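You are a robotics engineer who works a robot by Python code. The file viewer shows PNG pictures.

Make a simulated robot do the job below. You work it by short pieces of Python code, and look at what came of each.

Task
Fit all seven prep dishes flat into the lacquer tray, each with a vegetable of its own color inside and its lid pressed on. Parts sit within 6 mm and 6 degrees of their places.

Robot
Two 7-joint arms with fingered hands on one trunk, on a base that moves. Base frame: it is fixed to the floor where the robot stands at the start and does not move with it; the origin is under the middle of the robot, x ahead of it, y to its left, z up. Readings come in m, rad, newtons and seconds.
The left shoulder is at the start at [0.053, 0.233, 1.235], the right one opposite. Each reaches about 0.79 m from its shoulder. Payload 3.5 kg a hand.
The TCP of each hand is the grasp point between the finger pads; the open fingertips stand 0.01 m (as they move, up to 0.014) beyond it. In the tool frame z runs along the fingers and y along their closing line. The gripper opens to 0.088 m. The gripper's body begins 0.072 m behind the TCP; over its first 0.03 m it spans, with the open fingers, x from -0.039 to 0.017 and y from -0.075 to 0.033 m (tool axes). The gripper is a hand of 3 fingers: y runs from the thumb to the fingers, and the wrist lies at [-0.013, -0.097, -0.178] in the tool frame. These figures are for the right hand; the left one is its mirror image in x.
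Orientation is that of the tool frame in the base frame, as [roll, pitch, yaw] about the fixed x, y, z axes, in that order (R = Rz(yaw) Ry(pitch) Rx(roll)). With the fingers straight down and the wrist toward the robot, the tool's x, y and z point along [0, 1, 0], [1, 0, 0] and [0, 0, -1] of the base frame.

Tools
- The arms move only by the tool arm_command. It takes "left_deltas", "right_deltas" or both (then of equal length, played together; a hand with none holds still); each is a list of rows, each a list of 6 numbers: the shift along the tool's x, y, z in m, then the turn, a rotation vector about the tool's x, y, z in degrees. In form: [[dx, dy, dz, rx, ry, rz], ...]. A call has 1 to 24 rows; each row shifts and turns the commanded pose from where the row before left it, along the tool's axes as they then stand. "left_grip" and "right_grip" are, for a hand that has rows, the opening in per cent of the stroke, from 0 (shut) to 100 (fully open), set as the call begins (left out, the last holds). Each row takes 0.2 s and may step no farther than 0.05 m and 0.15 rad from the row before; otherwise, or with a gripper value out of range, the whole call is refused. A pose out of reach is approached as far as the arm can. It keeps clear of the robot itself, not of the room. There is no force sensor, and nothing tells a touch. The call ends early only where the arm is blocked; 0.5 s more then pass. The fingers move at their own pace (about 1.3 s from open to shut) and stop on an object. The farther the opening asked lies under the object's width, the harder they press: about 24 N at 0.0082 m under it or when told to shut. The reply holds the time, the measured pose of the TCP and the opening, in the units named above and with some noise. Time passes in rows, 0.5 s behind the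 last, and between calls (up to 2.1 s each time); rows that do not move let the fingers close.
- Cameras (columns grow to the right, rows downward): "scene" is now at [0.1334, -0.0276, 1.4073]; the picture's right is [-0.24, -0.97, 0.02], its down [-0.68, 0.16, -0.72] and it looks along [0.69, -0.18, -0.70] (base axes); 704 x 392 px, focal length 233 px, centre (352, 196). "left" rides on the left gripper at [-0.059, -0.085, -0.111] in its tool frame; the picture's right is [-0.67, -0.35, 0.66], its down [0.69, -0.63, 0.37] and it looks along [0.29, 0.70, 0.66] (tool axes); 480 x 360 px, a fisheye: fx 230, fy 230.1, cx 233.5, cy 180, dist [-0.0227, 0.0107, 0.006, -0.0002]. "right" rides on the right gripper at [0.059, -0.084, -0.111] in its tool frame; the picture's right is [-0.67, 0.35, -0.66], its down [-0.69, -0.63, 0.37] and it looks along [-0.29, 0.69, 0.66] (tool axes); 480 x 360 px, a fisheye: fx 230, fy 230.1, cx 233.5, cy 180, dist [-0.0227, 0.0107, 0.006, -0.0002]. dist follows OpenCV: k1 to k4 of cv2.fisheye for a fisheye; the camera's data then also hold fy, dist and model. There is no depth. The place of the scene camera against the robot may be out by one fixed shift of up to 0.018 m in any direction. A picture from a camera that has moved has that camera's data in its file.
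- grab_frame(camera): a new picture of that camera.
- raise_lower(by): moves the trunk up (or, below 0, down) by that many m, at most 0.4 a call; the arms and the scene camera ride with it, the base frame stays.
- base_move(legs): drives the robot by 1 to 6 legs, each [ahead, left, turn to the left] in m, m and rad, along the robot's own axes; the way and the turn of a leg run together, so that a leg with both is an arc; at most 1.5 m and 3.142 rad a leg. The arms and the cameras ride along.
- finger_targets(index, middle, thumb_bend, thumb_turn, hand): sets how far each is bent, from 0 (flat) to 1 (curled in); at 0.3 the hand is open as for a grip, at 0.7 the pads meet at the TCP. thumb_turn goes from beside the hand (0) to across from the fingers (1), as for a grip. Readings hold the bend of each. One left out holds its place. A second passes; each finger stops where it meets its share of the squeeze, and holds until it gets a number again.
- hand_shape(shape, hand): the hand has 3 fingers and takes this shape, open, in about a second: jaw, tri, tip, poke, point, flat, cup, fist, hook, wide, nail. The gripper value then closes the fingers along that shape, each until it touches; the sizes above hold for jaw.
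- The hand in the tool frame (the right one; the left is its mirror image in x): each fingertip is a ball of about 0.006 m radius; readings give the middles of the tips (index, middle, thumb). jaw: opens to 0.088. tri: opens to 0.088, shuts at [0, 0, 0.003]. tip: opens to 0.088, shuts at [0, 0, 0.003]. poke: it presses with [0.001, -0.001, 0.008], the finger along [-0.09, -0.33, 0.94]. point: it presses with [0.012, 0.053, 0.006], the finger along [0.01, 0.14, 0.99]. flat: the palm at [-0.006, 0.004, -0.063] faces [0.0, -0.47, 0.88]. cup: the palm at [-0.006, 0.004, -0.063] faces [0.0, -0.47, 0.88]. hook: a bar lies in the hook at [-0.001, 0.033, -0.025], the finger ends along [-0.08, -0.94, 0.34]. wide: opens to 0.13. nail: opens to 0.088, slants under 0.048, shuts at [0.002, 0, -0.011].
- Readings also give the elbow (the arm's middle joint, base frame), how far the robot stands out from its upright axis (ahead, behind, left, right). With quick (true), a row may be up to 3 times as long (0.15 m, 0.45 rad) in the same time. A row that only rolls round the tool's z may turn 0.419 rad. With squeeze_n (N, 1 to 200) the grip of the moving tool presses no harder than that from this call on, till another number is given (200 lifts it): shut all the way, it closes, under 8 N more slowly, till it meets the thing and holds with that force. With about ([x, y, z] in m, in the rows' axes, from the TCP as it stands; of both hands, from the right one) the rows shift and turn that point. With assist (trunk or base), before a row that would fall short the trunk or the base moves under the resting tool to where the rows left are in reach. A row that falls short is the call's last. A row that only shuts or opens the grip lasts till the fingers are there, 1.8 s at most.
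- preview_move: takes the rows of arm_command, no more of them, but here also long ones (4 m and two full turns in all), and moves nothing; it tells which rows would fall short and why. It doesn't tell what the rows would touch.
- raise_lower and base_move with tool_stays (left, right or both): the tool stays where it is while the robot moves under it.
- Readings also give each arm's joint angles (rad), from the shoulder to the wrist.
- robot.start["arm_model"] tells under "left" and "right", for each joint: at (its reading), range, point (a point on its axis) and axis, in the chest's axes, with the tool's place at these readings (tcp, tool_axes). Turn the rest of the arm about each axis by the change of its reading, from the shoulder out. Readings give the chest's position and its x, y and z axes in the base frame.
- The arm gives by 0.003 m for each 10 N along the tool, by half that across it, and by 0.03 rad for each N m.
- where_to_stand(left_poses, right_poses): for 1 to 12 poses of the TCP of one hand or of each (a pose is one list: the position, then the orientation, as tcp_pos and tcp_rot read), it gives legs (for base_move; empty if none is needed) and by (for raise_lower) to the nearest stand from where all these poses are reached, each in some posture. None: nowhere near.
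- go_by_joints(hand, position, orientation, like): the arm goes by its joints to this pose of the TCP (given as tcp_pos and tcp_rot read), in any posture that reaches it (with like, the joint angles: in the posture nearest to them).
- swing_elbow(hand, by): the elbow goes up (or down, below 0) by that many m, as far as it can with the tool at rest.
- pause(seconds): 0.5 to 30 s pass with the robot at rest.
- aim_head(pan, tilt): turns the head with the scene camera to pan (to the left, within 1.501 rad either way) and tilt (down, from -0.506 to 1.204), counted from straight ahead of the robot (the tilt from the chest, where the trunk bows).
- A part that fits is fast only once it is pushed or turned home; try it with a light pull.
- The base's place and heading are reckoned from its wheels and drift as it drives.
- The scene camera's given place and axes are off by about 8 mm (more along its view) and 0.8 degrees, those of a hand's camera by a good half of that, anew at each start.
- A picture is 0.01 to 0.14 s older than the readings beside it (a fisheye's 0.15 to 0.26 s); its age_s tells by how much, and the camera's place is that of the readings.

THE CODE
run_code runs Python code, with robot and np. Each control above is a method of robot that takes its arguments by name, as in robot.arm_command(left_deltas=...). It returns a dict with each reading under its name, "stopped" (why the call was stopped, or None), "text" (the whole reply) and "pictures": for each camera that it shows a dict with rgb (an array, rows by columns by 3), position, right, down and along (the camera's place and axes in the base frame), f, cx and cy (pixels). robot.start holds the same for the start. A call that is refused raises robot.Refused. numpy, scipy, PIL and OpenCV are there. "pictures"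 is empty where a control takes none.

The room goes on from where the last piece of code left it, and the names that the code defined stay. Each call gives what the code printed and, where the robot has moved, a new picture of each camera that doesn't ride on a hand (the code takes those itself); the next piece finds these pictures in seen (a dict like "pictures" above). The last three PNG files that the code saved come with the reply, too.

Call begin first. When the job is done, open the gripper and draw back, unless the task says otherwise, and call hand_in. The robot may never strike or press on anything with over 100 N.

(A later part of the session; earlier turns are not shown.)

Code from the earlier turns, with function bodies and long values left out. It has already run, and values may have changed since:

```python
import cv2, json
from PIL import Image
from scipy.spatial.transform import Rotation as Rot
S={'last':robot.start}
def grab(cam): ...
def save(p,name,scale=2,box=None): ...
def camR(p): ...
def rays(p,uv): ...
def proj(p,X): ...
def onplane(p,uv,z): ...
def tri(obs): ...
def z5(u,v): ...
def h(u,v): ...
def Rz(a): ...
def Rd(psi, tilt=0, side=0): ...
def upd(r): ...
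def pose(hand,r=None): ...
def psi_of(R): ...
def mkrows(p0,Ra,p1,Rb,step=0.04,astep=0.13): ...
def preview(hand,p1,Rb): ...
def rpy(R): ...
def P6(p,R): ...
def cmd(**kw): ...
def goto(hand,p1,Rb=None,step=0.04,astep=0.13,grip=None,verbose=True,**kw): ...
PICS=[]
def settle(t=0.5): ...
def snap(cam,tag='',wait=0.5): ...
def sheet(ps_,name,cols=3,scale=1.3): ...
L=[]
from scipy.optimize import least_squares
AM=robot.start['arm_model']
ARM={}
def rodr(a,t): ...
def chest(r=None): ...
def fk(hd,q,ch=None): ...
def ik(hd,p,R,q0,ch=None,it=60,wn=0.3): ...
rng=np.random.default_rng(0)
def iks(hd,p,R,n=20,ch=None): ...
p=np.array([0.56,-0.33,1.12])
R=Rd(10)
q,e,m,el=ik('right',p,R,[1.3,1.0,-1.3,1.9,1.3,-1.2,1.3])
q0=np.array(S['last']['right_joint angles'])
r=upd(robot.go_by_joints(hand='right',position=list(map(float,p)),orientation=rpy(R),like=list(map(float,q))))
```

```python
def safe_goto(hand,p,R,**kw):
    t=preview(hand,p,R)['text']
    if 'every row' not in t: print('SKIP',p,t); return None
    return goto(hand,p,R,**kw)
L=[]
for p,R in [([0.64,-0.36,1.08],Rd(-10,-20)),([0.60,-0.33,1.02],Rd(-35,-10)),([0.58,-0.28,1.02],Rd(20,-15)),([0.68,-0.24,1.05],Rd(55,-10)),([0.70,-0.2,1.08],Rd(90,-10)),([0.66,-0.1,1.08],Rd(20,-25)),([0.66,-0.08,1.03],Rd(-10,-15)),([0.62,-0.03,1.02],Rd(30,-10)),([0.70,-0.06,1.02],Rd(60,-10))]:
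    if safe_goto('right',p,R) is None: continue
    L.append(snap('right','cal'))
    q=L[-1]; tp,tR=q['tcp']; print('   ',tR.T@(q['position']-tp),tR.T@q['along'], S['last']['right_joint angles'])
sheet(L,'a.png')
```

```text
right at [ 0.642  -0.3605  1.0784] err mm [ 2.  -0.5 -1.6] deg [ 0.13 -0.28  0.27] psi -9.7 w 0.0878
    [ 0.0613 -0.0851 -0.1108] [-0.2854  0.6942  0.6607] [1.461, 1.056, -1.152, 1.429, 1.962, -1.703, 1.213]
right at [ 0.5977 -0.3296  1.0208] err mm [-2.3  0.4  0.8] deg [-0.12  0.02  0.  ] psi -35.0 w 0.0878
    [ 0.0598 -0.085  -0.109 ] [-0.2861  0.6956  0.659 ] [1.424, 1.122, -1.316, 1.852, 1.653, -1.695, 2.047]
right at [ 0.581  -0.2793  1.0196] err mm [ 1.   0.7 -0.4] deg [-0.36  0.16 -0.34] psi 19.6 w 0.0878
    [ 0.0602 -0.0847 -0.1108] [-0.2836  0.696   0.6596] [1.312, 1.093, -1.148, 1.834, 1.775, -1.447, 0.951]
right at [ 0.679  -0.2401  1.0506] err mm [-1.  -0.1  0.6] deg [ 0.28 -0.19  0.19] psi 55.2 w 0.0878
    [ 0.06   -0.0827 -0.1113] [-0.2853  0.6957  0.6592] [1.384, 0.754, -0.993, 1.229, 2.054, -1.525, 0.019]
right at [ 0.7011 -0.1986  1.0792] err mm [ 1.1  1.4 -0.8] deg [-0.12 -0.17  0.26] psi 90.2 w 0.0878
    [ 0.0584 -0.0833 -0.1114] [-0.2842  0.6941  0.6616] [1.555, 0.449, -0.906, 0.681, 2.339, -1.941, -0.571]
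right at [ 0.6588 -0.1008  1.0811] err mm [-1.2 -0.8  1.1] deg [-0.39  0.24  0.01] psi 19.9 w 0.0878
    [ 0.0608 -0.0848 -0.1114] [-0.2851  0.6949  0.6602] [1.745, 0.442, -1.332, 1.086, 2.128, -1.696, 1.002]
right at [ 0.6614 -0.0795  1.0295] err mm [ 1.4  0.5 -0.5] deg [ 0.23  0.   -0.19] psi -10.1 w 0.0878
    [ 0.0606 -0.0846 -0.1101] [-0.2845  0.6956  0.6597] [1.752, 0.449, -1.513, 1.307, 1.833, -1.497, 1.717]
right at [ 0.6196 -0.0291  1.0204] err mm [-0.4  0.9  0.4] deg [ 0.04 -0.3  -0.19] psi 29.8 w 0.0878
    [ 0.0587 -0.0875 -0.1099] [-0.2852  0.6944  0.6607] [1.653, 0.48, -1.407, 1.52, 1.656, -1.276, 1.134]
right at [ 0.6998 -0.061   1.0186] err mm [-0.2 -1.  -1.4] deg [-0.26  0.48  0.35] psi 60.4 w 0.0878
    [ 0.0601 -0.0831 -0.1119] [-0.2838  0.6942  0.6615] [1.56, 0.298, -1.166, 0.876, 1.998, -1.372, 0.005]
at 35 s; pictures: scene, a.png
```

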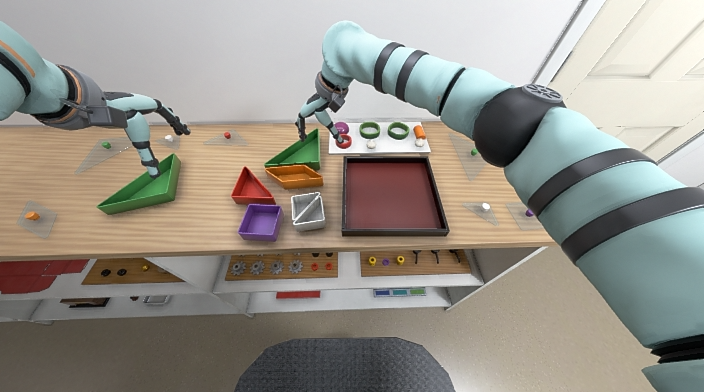

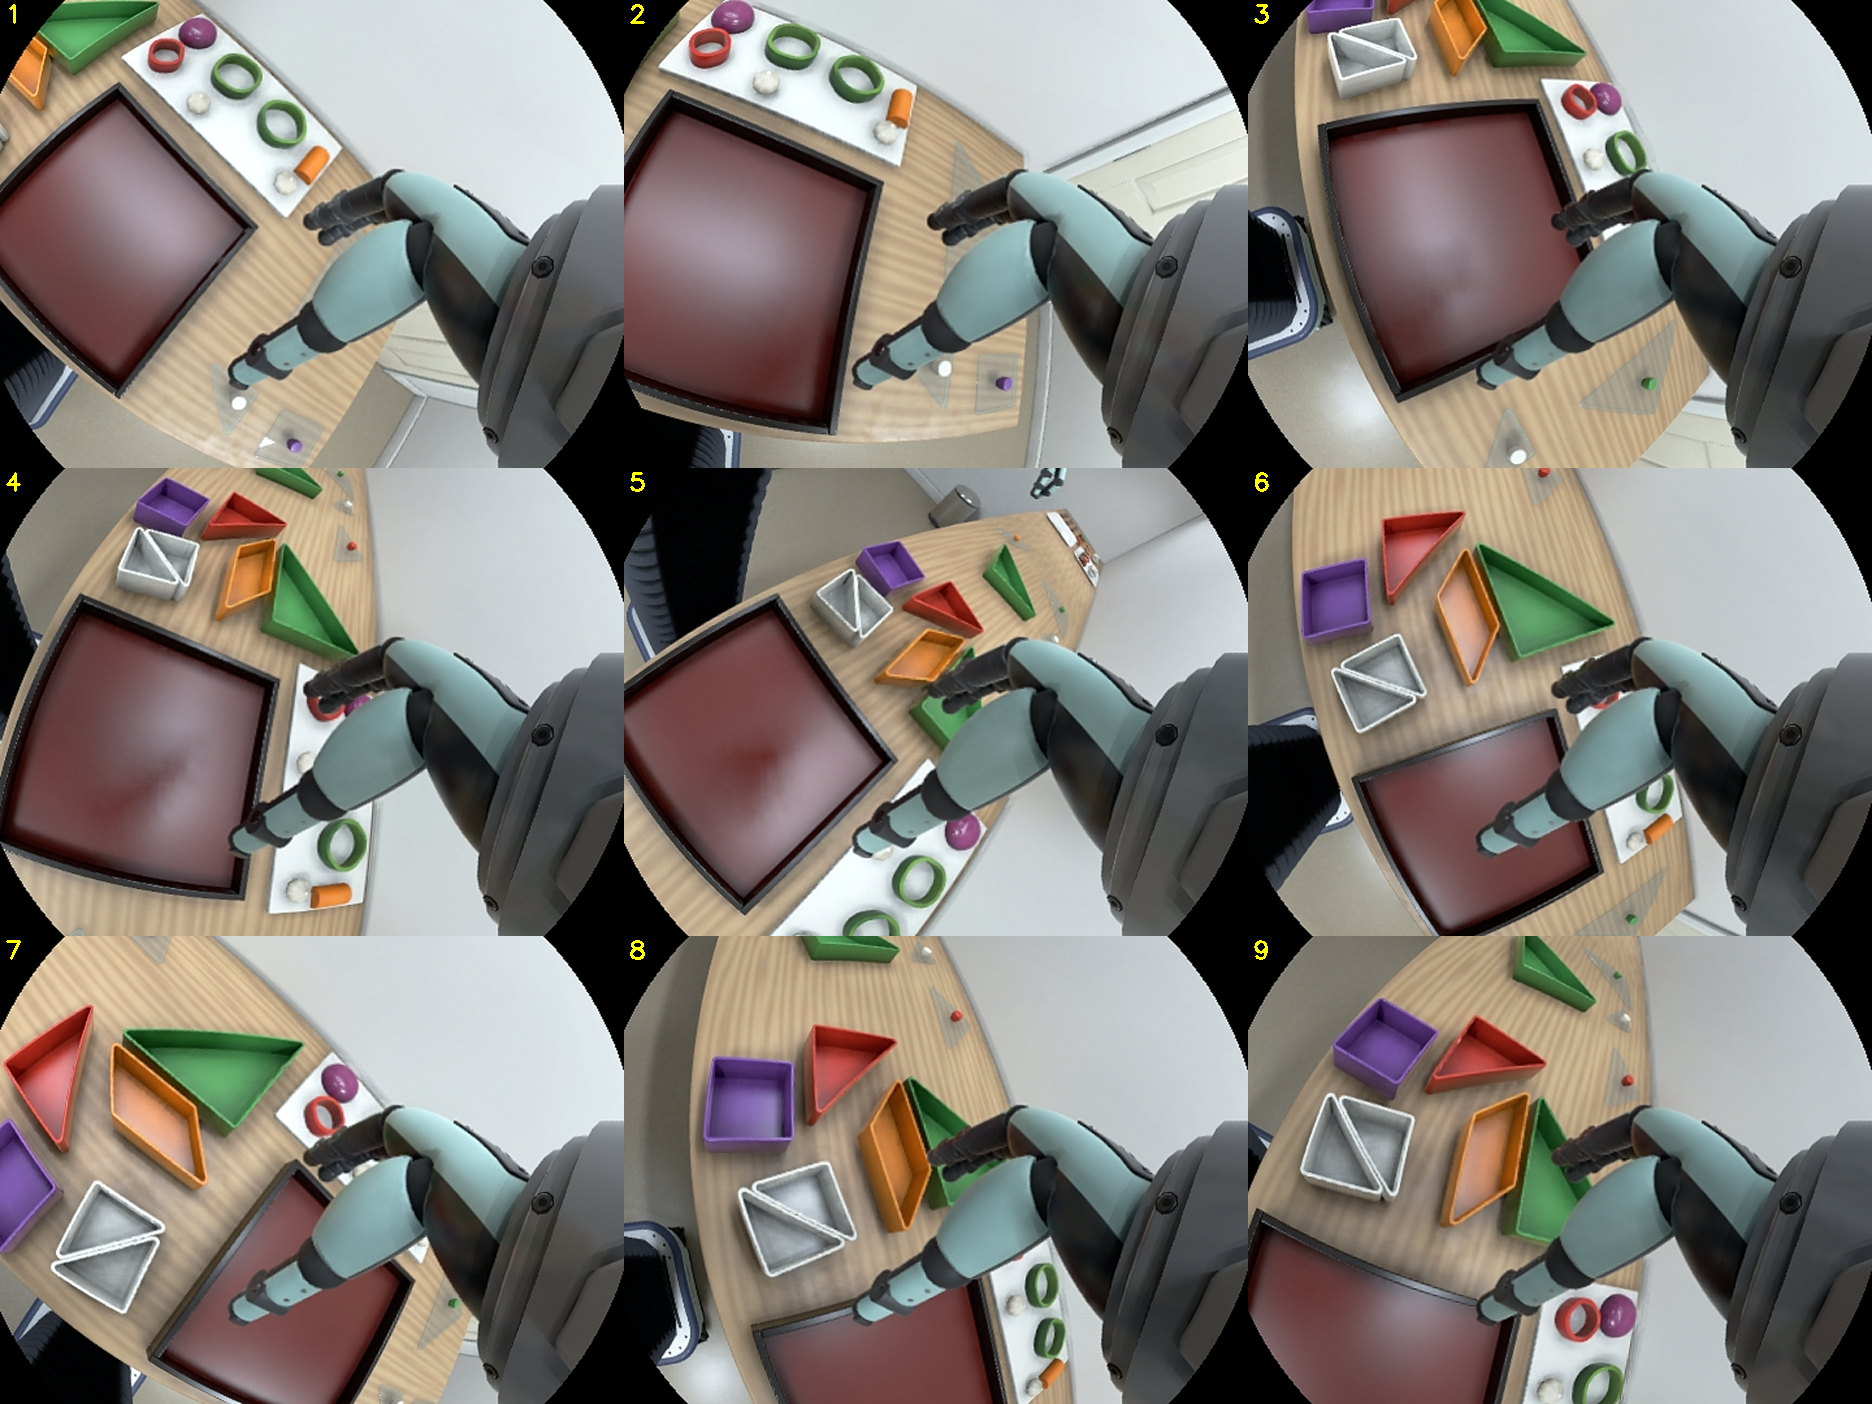

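```python
save(PICS[7],'a.png',4.5,(0,30,300,320)); save(PICS[8],'b.png',4.5,(40,40,320,340))
A=[];B=[]
for i in range(8):
    settle(0.5); p,R=pose('right'); q=grab('right'); f=fk('right',S['last']['right_joint angles'])
    print(p,S['last']['right_tcp_rot'],q['position'],q['along'],f[0],S['last']['chest position'],S['last']['robot x, y, heading'])
```

```text
[ 0.6997 -0.0613  1.0189] [-2.96, -0.002, 2.621] [ 0.6172 -0.0848  1.144 ] [ 0.5254  0.348  -0.7764] [ 0.6986 -0.0593  1.0225] [0.1215, -0.0203, 1.2171] [0.1257, -0.0218, -0.167]
[ 0.6997 -0.0613  1.0188] [-2.96, -0.002, 2.621] [ 0.6171 -0.0847  1.144 ] [ 0.5253  0.348  -0.7765] [ 0.6982 -0.0591  1.022 ] [0.1216, -0.0203, 1.2171] [0.1257, -0.0218, -0.167]
[ 0.6997 -0.0613  1.0188] [-2.96, -0.002, 2.621] [ 0.6171 -0.0847  1.144 ] [ 0.5253  0.348  -0.7765] [ 0.6982 -0.0591  1.022 ] [0.1216, -0.0203, 1.2171] [0.1257, -0.0218, -0.167]
[ 0.6997 -0.0613  1.0188] [-2.96, -0.002, 2.621] [ 0.6172 -0.0848  1.144 ] [ 0.5253  0.348  -0.7765] [ 0.6986 -0.0596  1.0219] [0.1216, -0.0203, 1.2171] [0.1257, -0.0218, -0.167]
[ 0.6997 -0.0613  1.0188] [-2.96, -0.002, 2.621] [ 0.6171 -0.0847  1.144 ] [ 0.5253  0.348  -0.7765] [ 0.6986 -0.0596  1.0219] [0.1216, -0.0203, 1.2171] [0.1257, -0.0218, -0.167]
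[ 0.6997 -0.0613  1.0188] [-2.96, -0.002, 2.621] [ 0.6172 -0.0848  1.144 ] [ 0.5253  0.348  -0.7765] [ 0.6986 -0.0596  1.0219] [0.1216, -0.0203, 1.2171] [0.1257, -0.0218, -0.167]
[ 0.6997 -0.0613  1.0188] [-2.96, -0.002, 2.621] [ 0.6171 -0.0847  1.144 ] [ 0.5252  0.348  -0.7765] [ 0.6986 -0.0596  1.0219] [0.1216, -0.0203, 1.2171] [0.1257, -0.0218, -0.167]
[ 0.6997 -0.0613  1.0188] [-2.96, -0.002, 2.621] [ 0.6172 -0.0847  1.144 ] [ 0.5253  0.348  -0.7765] [ 0.6986 -0.0596  1.0219] [0.1216, -0.0203, 1.2171] [0.1257, -0.0218, -0.167]
at 39 s; pictures: scene, a.png, b.png
```

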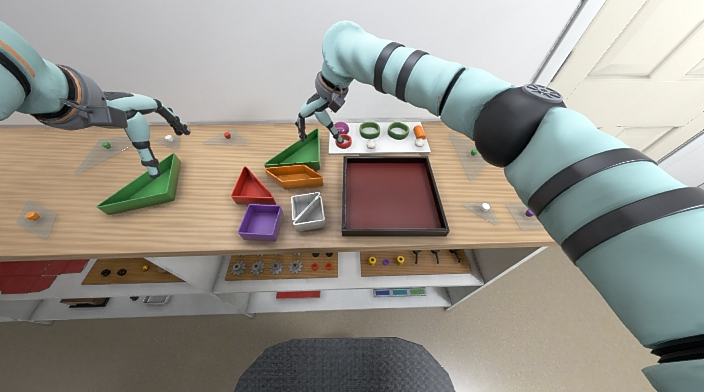

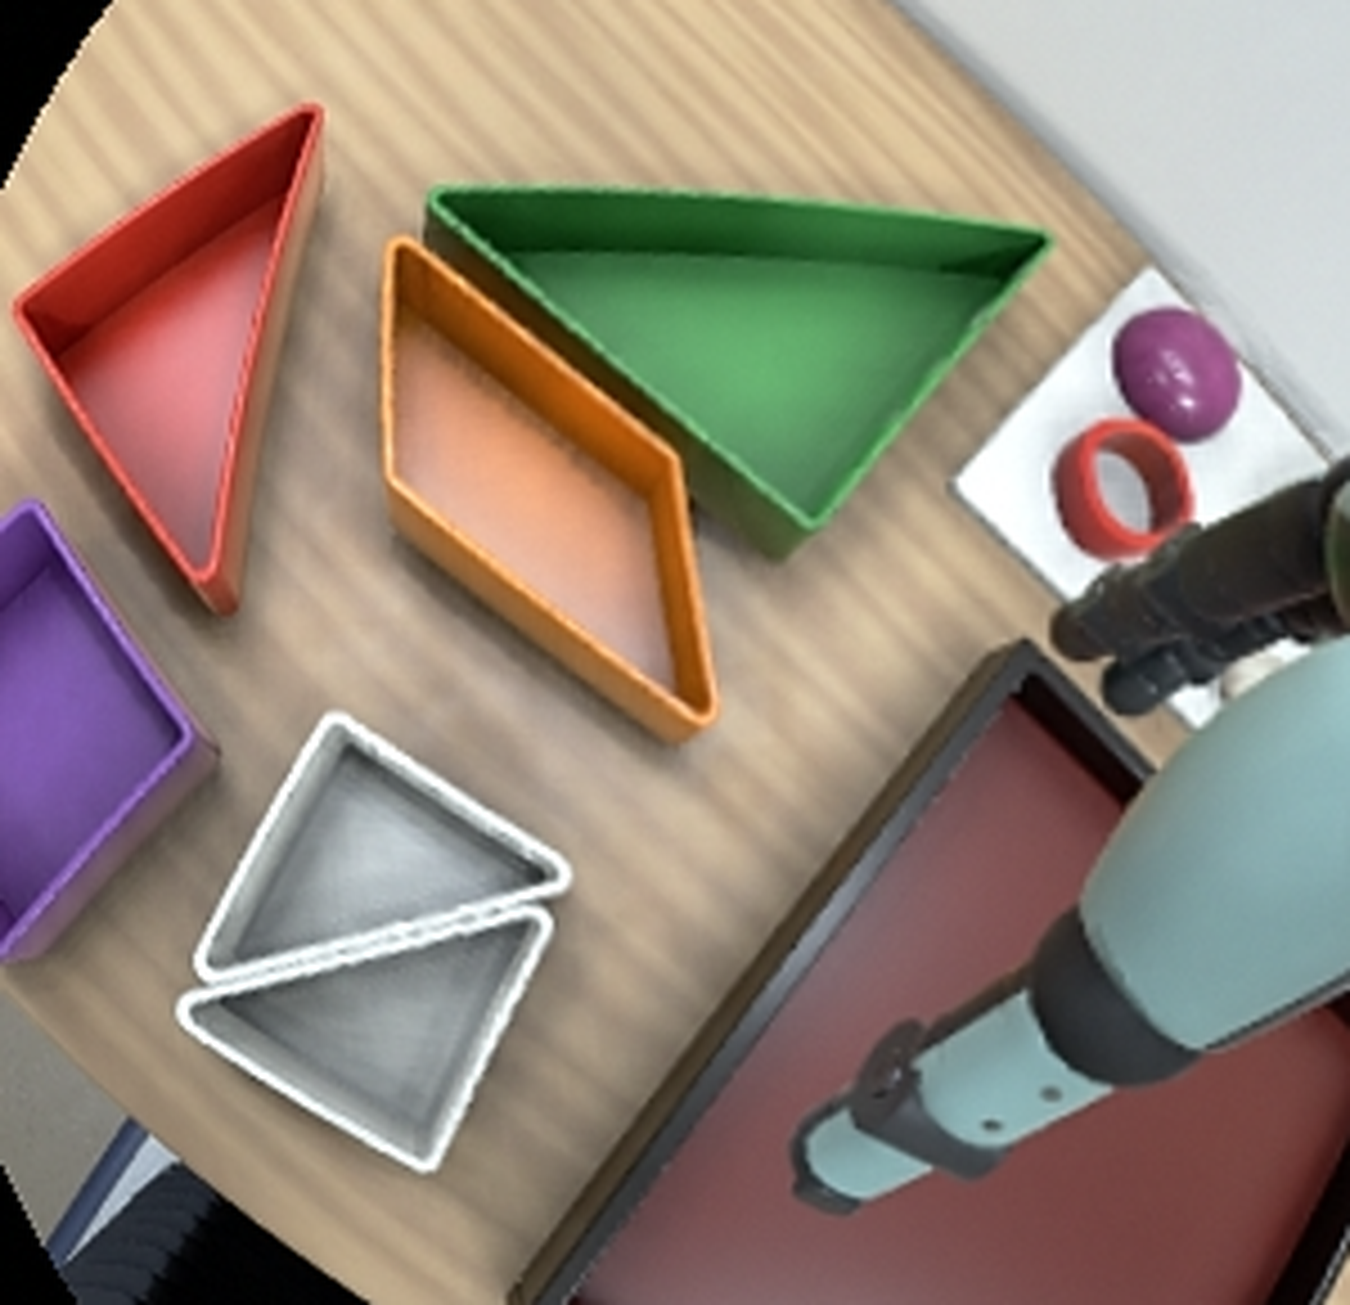

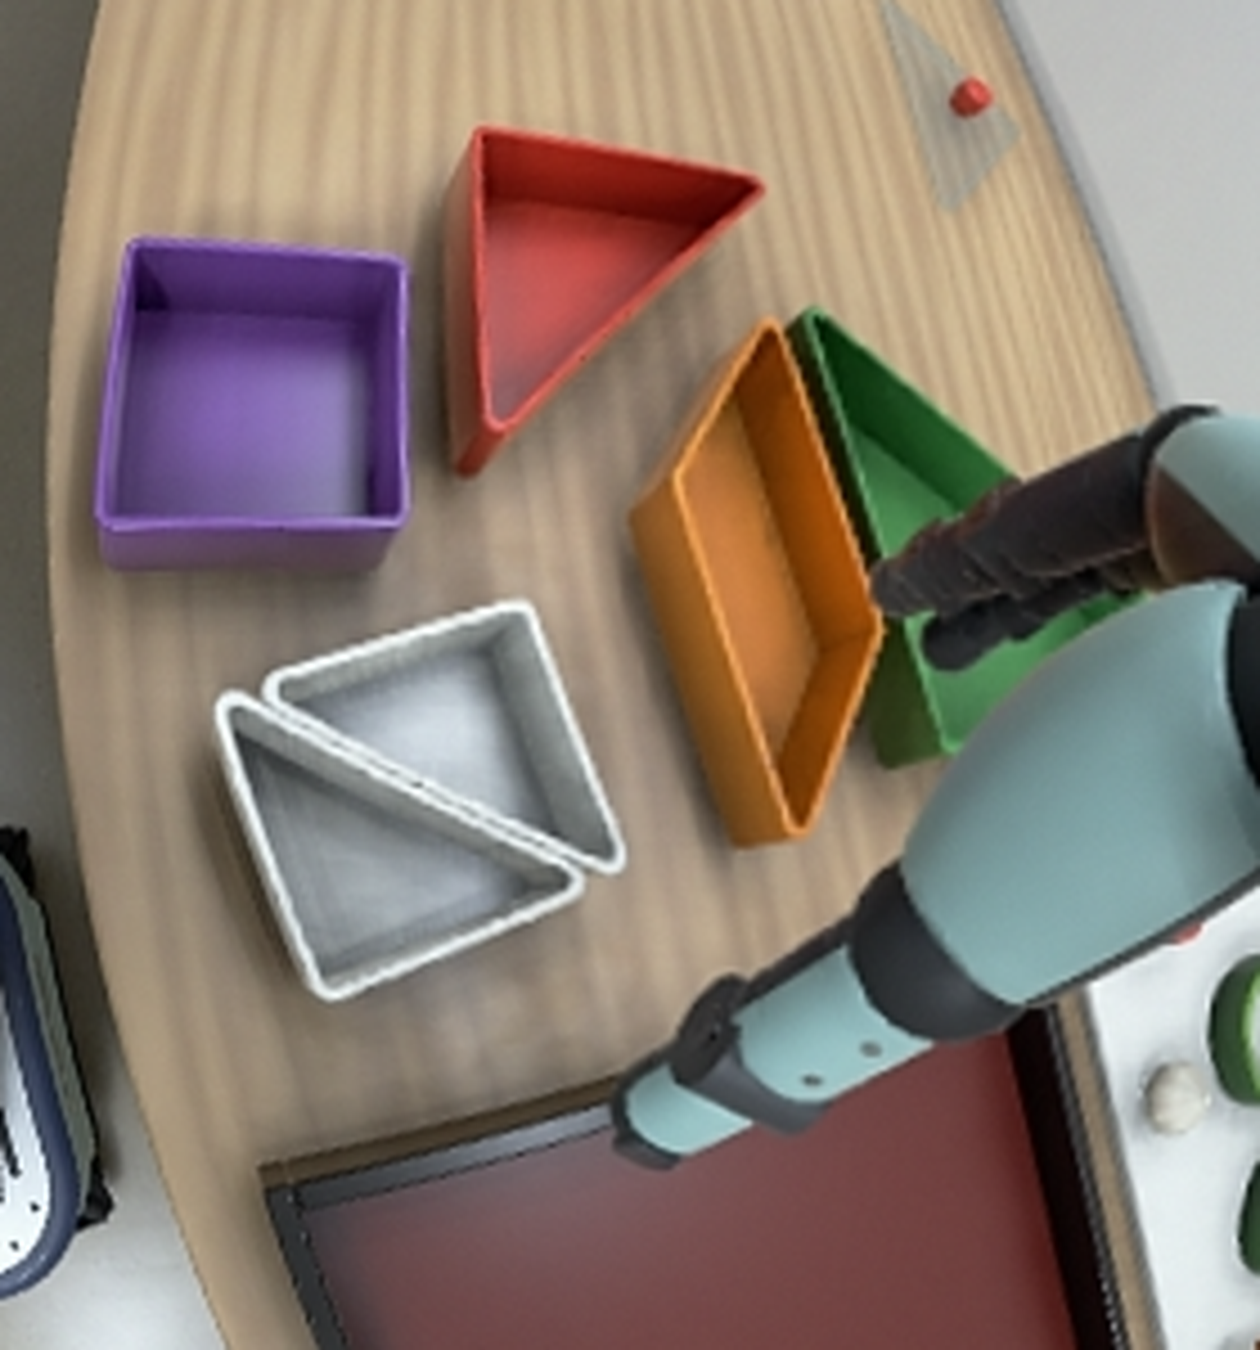

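```python
def c7(u,v): return (u/4.5-.5,30+v/4.5-.5)
def c8(u,v): return (40+u/4.5-.5,40+v/4.5-.5)
for k,(a,b) in {'r90':((22,308),(480,133)),'rA':((315,108),(760,184)),'rB':((203,578),(495,428)),'wa90':((335,717),(524,604)),'wb90':((430,1166),(328,995)),'p':((188,740),(403,522)),'p2':((36,505),(403,260)),'o1':((398,243),(770,322)),'o2':((708,722),(797,836)),'o3':((388,480),(677,475)),'pb':((218,760),(378,572)),'gb':((783,560),(886,768))}.items():
    print(k,*tri([(PICS[7],c7(*a)),(PICS[8],c8(*b))]))
def ortho(p,z,x0,x1,y0,y1,res=0.0005,grid=0.05):
    xs=np.arange(x1,x0,-res); ys=np.arange(y1,y0,-res)
    X,Y=np.meshgrid(xs,ys,indexing='ij'); P=np.stack([X.ravel(),Y.ravel(),np.full(X.size,z)],1)
    uv=proj(p,P).astype(np.float32).reshape(*X.shape,2)
    im=cv2.remap(p['rgb'],uv[...,0],uv[...,1],cv2.INTER_CUBIC)
    if grid:
        for x in np.arange(np.ceil(x0/grid)*grid,x1,grid):
            r=int(round((x1-x)/res)); cv2.putText(im,'%.2f'%x,(2,r+4),0,.45,(0,0,255),1)
            for y in np.arange(np.ceil(y0/grid)*grid,y1,grid):
                c=int(round((y1-y)/res)); cv2.drawMarker(im,(c,r),(0,255,255),0,7,1)
        for y in np.arange(np.ceil(y0/grid)*grid,y1,grid): cv2.putText(im,'%.2f'%y,(int((y1-y)/res)-18,12),0,.45,(0,0,255),1)
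    return im
Image.fromarray(ortho(PICS[6],0.897,0.45,0.95,-0.42,0.22)).save('a.png')
Image.fromarray(ortho(PICS[1],0.886,0.45,0.95,-0.62,0.02)).save('b.png')
```

```text
r90 [0.669  0.1999 0.8813] [array([0.1, 0.2]), array([ 0.1, -0.2])]
rA [0.774  0.1733 0.8855] [array([0.3, 0.4]), array([ 0.1, -0.4])]
rB [0.645  0.0915 0.884 ] [array([0.8, 0.7]), array([-0.1, -1. ])]
wa90 [0.6376 0.0396 0.8827] [array([0.6, 0.5]), array([-0.2, -0.7])]
wb90 [ 0.5509 -0.0374  0.8827] [array([1. , 0.6]), array([-0.4, -1.2])]
p [0.6098 0.0691 0.8867] [array([0.8, 0.7]), array([-0.2, -1. ])]
p2 [0.6308 0.1494 0.8838] [array([-0.1,  0. ]), array([0.1, 0.1])]
o1 [0.7546 0.114  0.8846] [array([0.3, 0.3]), array([-0. , -0.4])]
o2 [ 0.6938 -0.0478  0.8827] [array([1.1, 0.7]), array([-0.5, -1.2])]
o3 [0.6955 0.0645 0.8881] [array([0.4, 0.4]), array([-0.1, -0.5])]
pb [0.6092 0.0683 0.8493] [array([1.2, 1. ]), array([-0.3, -1.5])]
gb [ 0.7651 -0.0455  0.8431] [array([0.7, 0.4]), array([-0.3, -0.7])]
at 39 s; pictures: a.png, b.png
```

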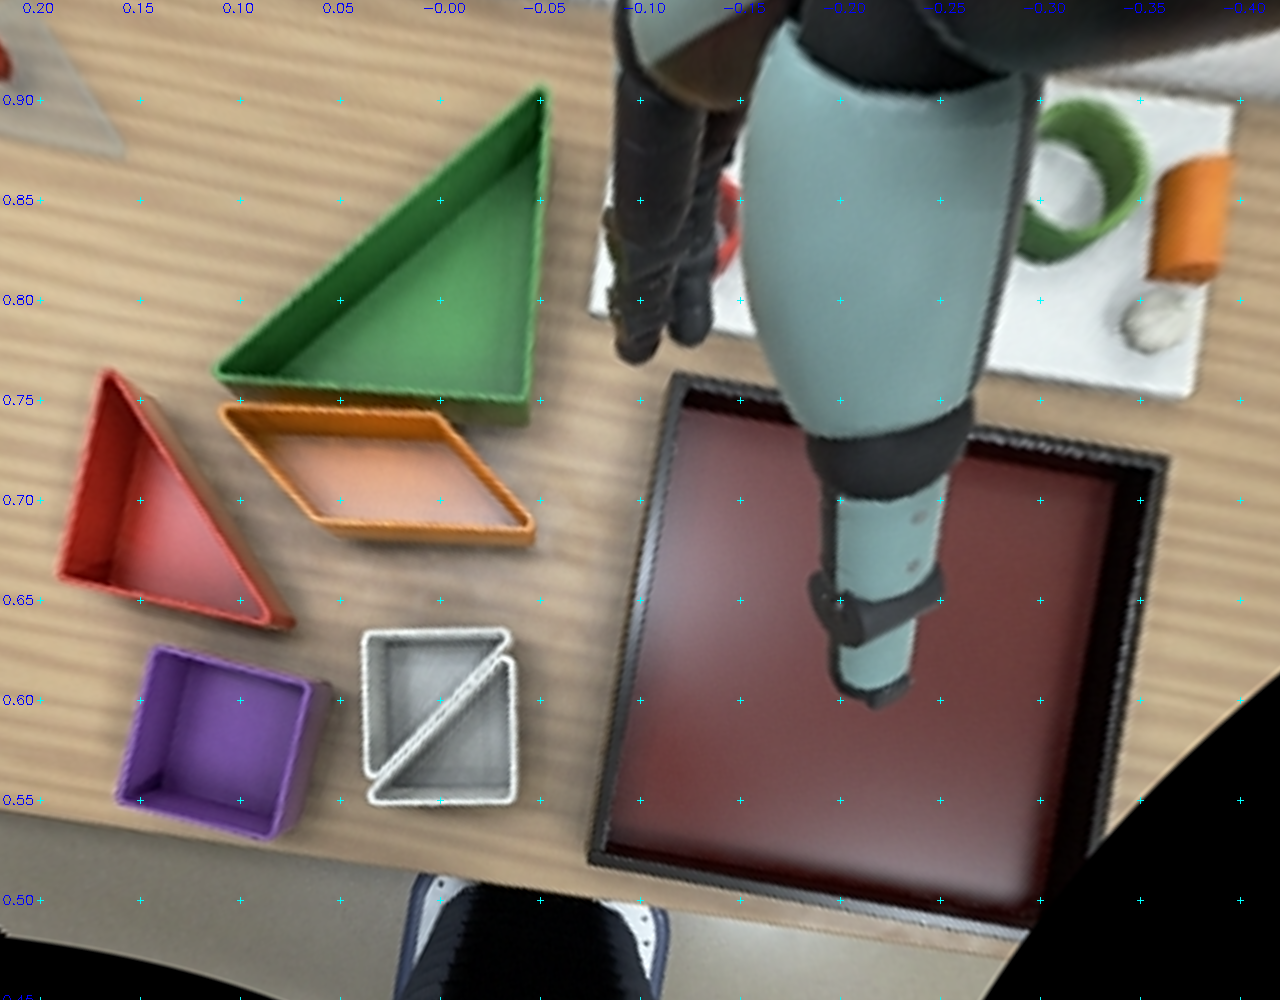

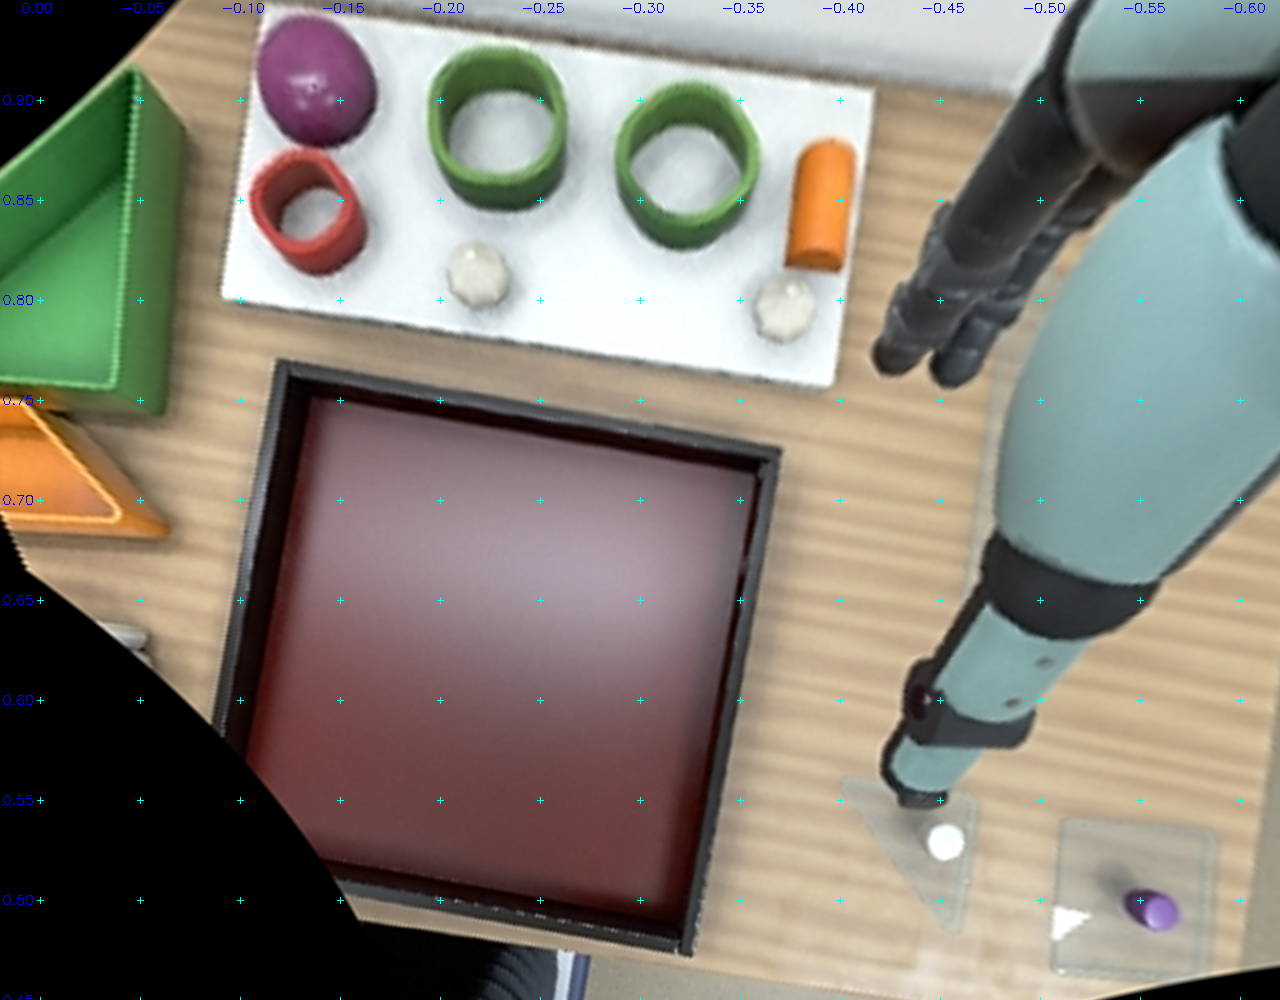

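```python
src=r'''
from scipy.ndimage import map_coordinates, gaussian_filter1d
def inset(poly,d):
    poly=np.asarray(poly,float); e=np.roll(poly,-1,0)-poly; e/=np.linalg.norm(e,axis=1)[:,None]
    n=np.stack([-e[:,1],e[:,0]],1); m=np.roll(n,1,0)
    return poly+d*(n+m)/(1+(n*m).sum(1))[:,None]
def unit_shape(kind):
    s=np.sqrt(2)
    if kind in'LMS':
        l={'L':1/s,'M':.5,'S':.5/s}[kind]; p=np.array([[0,0],[l,0],[0,l]])
    elif kind=='Q': l=.5/s; p=np.array([[0,0],[l,0],[l,l],[0,l]])
    elif kind=='P': p=np.array([[0,0],[.5,0],[.25,.25],[-.25,.25]])
    return p-p.mean(0)
KIND={'g1':'L','g2':'L','red':'M','w1':'S','w2':'S','pur':'Q','org':'P'}
COL={'g1':'green','g2':'green','red':'red','w1':'white','w2':'white','pur':'purple','org':'orange'}
def xf(poly,ps_):
    c,s=np.cos(ps_[2]),np.sin(ps_[2]); return np.asarray(poly)@np.array([[c,s],[-s,c]])+ps_[:2]
def lift(p,z): return np.c_[p,np.full(len(p),z)]
def geom(name,P):
    """vertex array: outer top, outer bottom, inner top, inner bottom"""
    z0=P['z0'][0]
    if name=='tray':
        w,t,hh,fl=P['traydim']; o=np.array([[-1,-1],[1,-1],[1,1],[-1,1]])*w/2; i=inset(o,t); zb=z0; zt=z0+hh; zf=z0+fl
    elif name=='board':
        a,b,hh=P['boarddim']; o=np.array([[-a,-b],[a,-b],[a,b],[-a,b]])/2; i=o; zb=z0; zt=zf=z0+hh
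    elif name.startswith('lid_'):
        o=inset(unit_shape(KIND[name[4:]])*P['a'][0],P['lidins'][0]); i=o
        zb=z0+P[name+'_z'][0]; zt=zf=zb+P['lidt'][0]
    else:
        o=inset(unit_shape(KIND[name])*P['a'][0],P['ins'][0]); i=inset(o,P['wall'][0])
        zb=z0+P[name+'_z'][0]; zt=zb+P['h'][0]; zf=zb+P['fl'][0]
    o=xf(o,P[name]); i=xf(i,P[name])
    return np.r_[lift(o,zt),lift(o,zb),lift(i,zt),lift(i,zf)]
def ccam(p,P):
    """picture with corrected camera"""
    q=dict(p); R=camR(p); U,_,Vt=np.linalg.svd(R); R=U@Vt; t=np.array(p['position'],float)
    he=P['he_'+p['cam']]; t=t+R@he[:3]; R=R@Rot.from_rotvec(he[3:]).as_matrix()
    k='im%d'%p['id']
    if k in P: t=t+P[k][:3]; R=Rot.from_rotvec(P[k][3:]).as_matrix()@R
    if 'f_'+p['cam'] in P:
        q['f']=p['f']*(1+P['f_'+p['cam']][0]); q['fy']=p.get('fy',p['f'])*(1+P['f_'+p['cam']][0])
    q['position']=t; q['right'],q['down'],q['along']=R.T
    return q
def occluded(C,X,walls):
    if len(X)==0 or len(walls)==0: return np.zeros(len(X),bool)
    W=np.array(walls); A=W[:,0:2];E=W[:,2:4]-A; D=X-C
    den=D[:,None,0]*E[None,:,1]-D[:,None,1]*E[None,:,0]; den=np.where(abs(den)<1e-12,1e-12,den)
    AC=A-C[:2]
    t=(AC[:,0]*E[:,1]-AC[:,1]*E[:,0])[None]/den
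    s=(AC[None,:,0]*D[:,None,1]-AC[None,:,1]*D[:,None,0])/den
    z=C[2]+t*D[:,None,2]; L=np.linalg.norm(D,axis=1)[:,None]
    return ((t>0)&((1-t)*L>0.002)&(s>-.02)&(s<1.02)&(z>W[None,:,4])&(z<W[None,:,5]+0.0008)).any(1)
def objness(col,rgb):
    r,g,b=[rgb[...,i] for i in range(3)]; s=r+g+b+20
    if col=='green': return np.clip((g-r)/s/0.12+0.3,0,1)
    if col=='purple': return np.clip((b-g)/s/0.16+0.25,0,1)
    if col=='red': return np.clip(((r-g)/s-0.08)/0.2,0,1)
    if col=='orange': return np.clip(((r-b)/s-0.17)/0.2,0,1)
    if col=='white': return np.clip(1-((r-b)/s-0.01)/0.08,0,1)
    if col=='black': return np.clip(1-(r-60)/80,0,1)
    if col=='notred': return np.clip(1-(r-g-8)/30,0,1)
    if col=='lid': return np.clip(1-((r-b)/s-0.04)/0.08,0,1)
def samples(p,P,names,occl=None,modes=('sil','rim'),ds=0.004):
    q=ccam(p,P); C=q['position']; out=[]; walls=[]
    for nm in (occl if occl is not None else names):
        if nm.startswith('lid_') or nm=='board': continue
        V=geom(nm,P); n=len(V)//4
        for i in range(n):
            j=(i+1)%n
            for o in(0,2*n): walls.append([*V[o+i,:2],*V[o+j,:2],V[n+i,2],V[i,2]])
    for nm in names:
        V=geom(nm,P); n=len(V)//4
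        col='black' if nm=='tray' else 'white' if nm=='board' else 'lid' if nm.startswith('lid_') else COL[nm]
        for i in range(n):
            j=(i+1)%n; e=V[j]-V[i]; L=np.linalg.norm(e); e=e/L; nout=np.array([e[1],-e[0],0])
            side=(C-V[i])@nout/np.linalg.norm(C-(V[i]+V[j])/2)
            es=[]
            if nm=='board' or nm.startswith('lid_'):
                if 'sil' in modes: es.append((0 if (side<0 or nm=='board') else n,'sil',col,1))
            else:
                if 'sil' in modes and abs(side)>0.05: es.append((0 if side<0 else n,'sil',col,1))
                if 'rim' in modes and nm!='tray':
                    if side>0.15: es.append((0,'lum',col,1))
                    if side<-0.15: es.append((2*n,'lum',col,-1))
                if 'rim' in modes and nm=='tray':
                    if side>0.1: es.append((2*n,'sil','notred',-1))
                    if side<-0.15: es.append((2*n,'lum',col,-1))
            for o,md,cl,sg in es:
                a,b=o+i,o+j; LL=np.linalg.norm(V[b]-V[a]); m=0.008 if o>=2*n or nm in('tray','board') else 0.012
                ts=np.arange(m,LL-m,ds*(2 if nm in('tray','board') else 1))/LL
                X=V[a]+ts[:,None]*(V[b]-V[a]); ok=~occluded(C,X,walls)
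                uv=proj(q,X); tg=proj(q,X+e*1e-3)-uv; tg/=np.linalg.norm(tg,axis=1)[:,None]+1e-12
                nn=np.stack([tg[:,1],-tg[:,0]],1); nn*=np.sign(((proj(q,X+sg*nout*1e-3)-uv)*nn).sum(1))[:,None]
                H,W=p['rgb'].shape[:2]; ok&=(uv[:,0]>5)&(uv[:,0]<W-6)&(uv[:,1]>5)&(uv[:,1]<H-6)&((X-C)@q['along']>0.01)
                mk=p.get('mask',MASK.get(p['cam']))
                if mk is not None: ok&=~mk[np.clip(uv[:,1].astype(int),0,H-1),np.clip(uv[:,0].astype(int),0,W-1)]
                if ok.sum(): out.append(dict(nm=nm,a=a,b=b,t=ts[ok],uv=uv[ok],n=nn[ok],md=md,col=cl))
    return out
def measure(p,sm,rng_):
    img=p['rgb'].astype(np.float32); st=0.25; s=np.arange(-rng_-3,rng_+3.01,st); res=[]
    for g in sm:
        uv,nn=g['uv'],g['n']; tg=np.stack([-nn[:,1],nn[:,0]],1); prof=0
        for k in(-1.5,-.5,.5,1.5):
            xy=(uv[:,None]+s[None,:,None]*nn[:,None]+k*tg[:,None]).astype(np.float32)
            prof=prof+cv2.remap(img,xy[...,0],xy[...,1],cv2.INTER_CUBIC,borderMode=cv2.BORDER_REPLICATE)/4
        d=gaussian_filter1d(prof,2.0,axis=1,order=1)/st
        if g['md']=='sil':
            ob=objness(g['col'],np.clip(prof,0,255)); sc=-gaussian_filter1d(ob,4.0,axis=1,order=1)/st; thr=0.07 if g['col']!='lid' else 0.04
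            k0=(sc*np.exp(-.5*(s/rng_)**2)*(abs(s)<=rng_)).argmax(1); good=sc[np.arange(len(uv)),k0]>thr
            good&=abs(s[k0])<rng_-.2
            if g['col'] in('lid','notred'): k1=k0; mag=sc
            else:
                mag=np.linalg.norm(d,axis=2); k1=(mag*np.exp(-.5*((s[None]-s[k0][:,None])/1.2)**2)).argmax(1)
                for _ in range(3):
                    ii=np.arange(len(uv)); k1=np.clip(k1,1,len(s)-2); k1=k1+(mag[ii,k1+1]>mag[ii,k1]).astype(int)-(mag[ii,k1-1]>mag[ii,k1]).astype(int)
        else:
            mag=-d.mean(2); r2=min(rng_,2.0)
            k1=(mag*np.exp(-.5*(s/r2)**2)*(abs(s)<=r2)).argmax(1); good=(mag[np.arange(len(uv)),k1]>4)&(abs(s[k1])<r2-.2)
        ii=np.arange(len(uv)); k1=np.clip(k1,1,len(s)-2); y0,y1,y2=mag[ii,k1-1],mag[ii,k1],mag[ii,k1+1]
        off=s[k1]+st*np.clip(.5*(y0-y2)/np.minimum(y0-2*y1+y2,-1e-9),-1,1)
        if good.sum(): res.append(dict(g,t=g['t'][good],uv=(uv+off[:,None]*nn)[good],n=nn[good]))
    return res
def fit(pics,names,P,free,ranges=(6,3,2),prior={},occl=None,verbose=True,modes=None,geomf=None):
    P={k:np.array(v,float) for k,v in P.items()}
    for k in free:
        if k not in P: P[k]=np.zeros(6)
    P0={k:P[k].copy() for k in free}; sizes=[len(P[k]) for k in free]; cut=np.cumsum(sizes)[:-1]
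    gf=geomf or geom
    for rg in ranges:
        M=[]
        for p in pics:
            nms=[n for n in names if n not in p.get('skip',())]
            ms=measure(p,samples(p,P,nms,occl,modes or (('sil','rim') if rg<=2.5 else ('sil',))),rg)
            if ms: M.append((p,ms,np.concatenate([g['uv'] for g in ms]),np.concatenate([g['n'] for g in ms])))
        def resid(x,raw=False):
            Q=dict(P); Q.update(zip(free,np.split(x,cut))); G={n:gf(n,Q) for n in names}; r=[]
            for p,ms,uv,nn in M:
                X=np.concatenate([G[g['nm']][g['a']]+g['t'][:,None]*(G[g['nm']][g['b']]-G[g['nm']][g['a']]) for g in ms])
                r.append(((proj(ccam(p,Q),X)-uv)*nn).sum(1))
            if raw: return r
            r=np.concatenate(r); c=0.35*max(1,rg/2); r=np.sign(r)*c*np.sqrt(np.log1p((r/c)**2))/0.35/3
            pr_=[(Q[k]-(prior[k][0] if prior[k][0] is not None else P0[k]))/prior[k][1] for k in free if k in prior]
            return np.concatenate([r]+pr_)
        x0=np.concatenate([P[k] for k in free])
        sol=least_squares(resid,x0,x_scale=1e-3,max_nfev=12,diff_step=None,method='trf')
        P.update(zip(free,np.split(sol.x,cut)))
        rr=resid(sol.x,True)
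        if verbose: print('range',rg,'n',[len(r) for r in rr],'med',[round(float(np.median(abs(r))),2) for r in rr])
    S['M']=M; S['rr']=rr
    try: S['sd']=dict(zip(free,np.split(np.sqrt(np.diag(np.linalg.pinv(sol.jac.T@sol.jac))),cut)))
    except Exception: pass
    return P
def overlay(p,P,names,scale=3,box=None,pts=False,geomf=None):
    q=ccam(p,P); im=cv2.resize(p['rgb'],None,fx=scale,fy=scale,interpolation=cv2.INTER_CUBIC)
    for nm in names:
        V=(geomf or geom)(nm,P); n=len(V)//4
        for o,cl in((0,(0,255,255)),(2*n,(255,255,0)),(n,(255,0,255))):
            for i in range(n):
                X=V[o+i]+np.linspace(0,1,16)[:,None]*(V[o+(i+1)%n]-V[o+i])
                if ((X-q['position'])@q['along']).min()<0.01: continue
                uv=(proj(q,X)+.5)*scale-.5
                for u in uv: cv2.circle(im,(int(round(u[0]*16)),int(round(u[1]*16))),16,cl,-1,cv2.LINE_AA,4)
    if pts:
        for pp,ms,uv,nn in S['M']:
            if pp is p:
                for u in (uv+.5)*scale-.5: cv2.circle(im,(int(u[0]*16),int(u[1]*16)),20,(0,0,255),-1,cv2.LINE_AA,4)
    if box: im=im[box[1]*scale:box[3]*scale,box[0]*scale:box[2]*scale]
    return im
'''
open('vis.py','w').write(src); exec(src)
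MASK={}
# right hand mask (open jaw) from the constant part of the pictures
m=np.zeros((360,480),np.uint8)
poly=np.array([(585,405),(640,365),(735,325),(780,318),(880,350),(1010,450),(1130,375),(1150,345),(1200,345),(1200,900),(950,900),(910,800),(910,735),(850,660),(810,590),(665,672),(565,722),(500,745),(455,758),(430,725),(440,690),(480,650),(565,610),(595,560),(640,485),(612,478),(578,435)])/2.5
cv2.fillPoly(m,[poly.astype(np.int32)],1)
dark=(np.max([p['rgb'].max(2) for p in PICS if p['cam']=='right'],0)<25)
VIG=cv2.dilate(dark.astype(np.uint8)*(m==0),np.ones((11,11),np.uint8))>0
MASK['right']=(cv2.dilate(m,np.ones((7,7),np.uint8))>0)|VIG
def from_corners(kind,pts,a=0.24):
    U=unit_shape(kind)*a; pts=np.array(pts,float); c=pts.mean(0); D=pts-c
    th=np.arctan2((U[:,0]*D[:,1]-U[:,1]*D[:,0]).sum(),(U*D).sum()); return np.array([c[0],c[1],th])
P=dict(z0=[0.85],a=[0.24],ins=[0.001],wall=[0.0025],h=[0.036],fl=[0.003],traydim=[0.252,0.006,0.033,0.004],boarddim=[0.15,0.32,0.008],he_right=np.zeros(6),he_left=np.zeros(6),he_scene=np.zeros(6),lidins=[0.001],lidt=[0.003])
for k in KIND: P[k+'_z']=[0.];P['lid_'+k+'_z']=[0.]
P['tray']=np.array([0.621,-0.2225,np.radians(-10.2)]); P['board']=np.array([0.85,-0.25,np.radians(-8.3)])
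def cor(pix): return onplane(PICS[7],[c7(*u) for u in pix],0.885)[:,:2]
P['red']=from_corners('M',cor([(14,308),(205,600),(325,92)]))
P['g1']=from_corners('L',cor([(816,535),(1065,238),(420,182)]))
P['w1']=from_corners('S',cor([(333,708),(185,990),(590,882)]))
P['w2']=from_corners('S',cor([(434,1175),(562,897),(165,1005)]))
P['org']=from_corners('P',cor([(383,484),(722,745),(682,457),(388,225)]))
P['pur']=from_corners('Q',onplane(PICS[8],[c8(*u) for u in[(95,530),(410,530),(410,255),(128,236)]],0.885)[:,:2])
P={k:np.array(v,float) for k,v in P.items()}
N0=['tray','red','g1','w1','w2','org','pur']
print({k:P[k] for k in N0})
Image.fromarray(overlay(PICS[6],P,N0+['board'])).save('a.png'); Image.fromarray(overlay(PICS[4],P,N0+['board'])).save('b.png')
```

```text
{'tray': array([ 0.621 , -0.2225, -0.178 ]), 'red': array([ 0.6964,  0.1551, -1.7887]), 'g1': array([ 0.8202,  0.0077, -0.0918]), 'w1': array([ 0.6117,  0.014 , -3.1259]), 'w2': array([ 0.5774, -0.01  ,  0.0182]), 'org': array([ 0.7238,  0.0344, -1.6179]), 'pur': array([ 0.5803,  0.1181, -0.24  ])}
at 39 s; pictures: a.png, b.png
```

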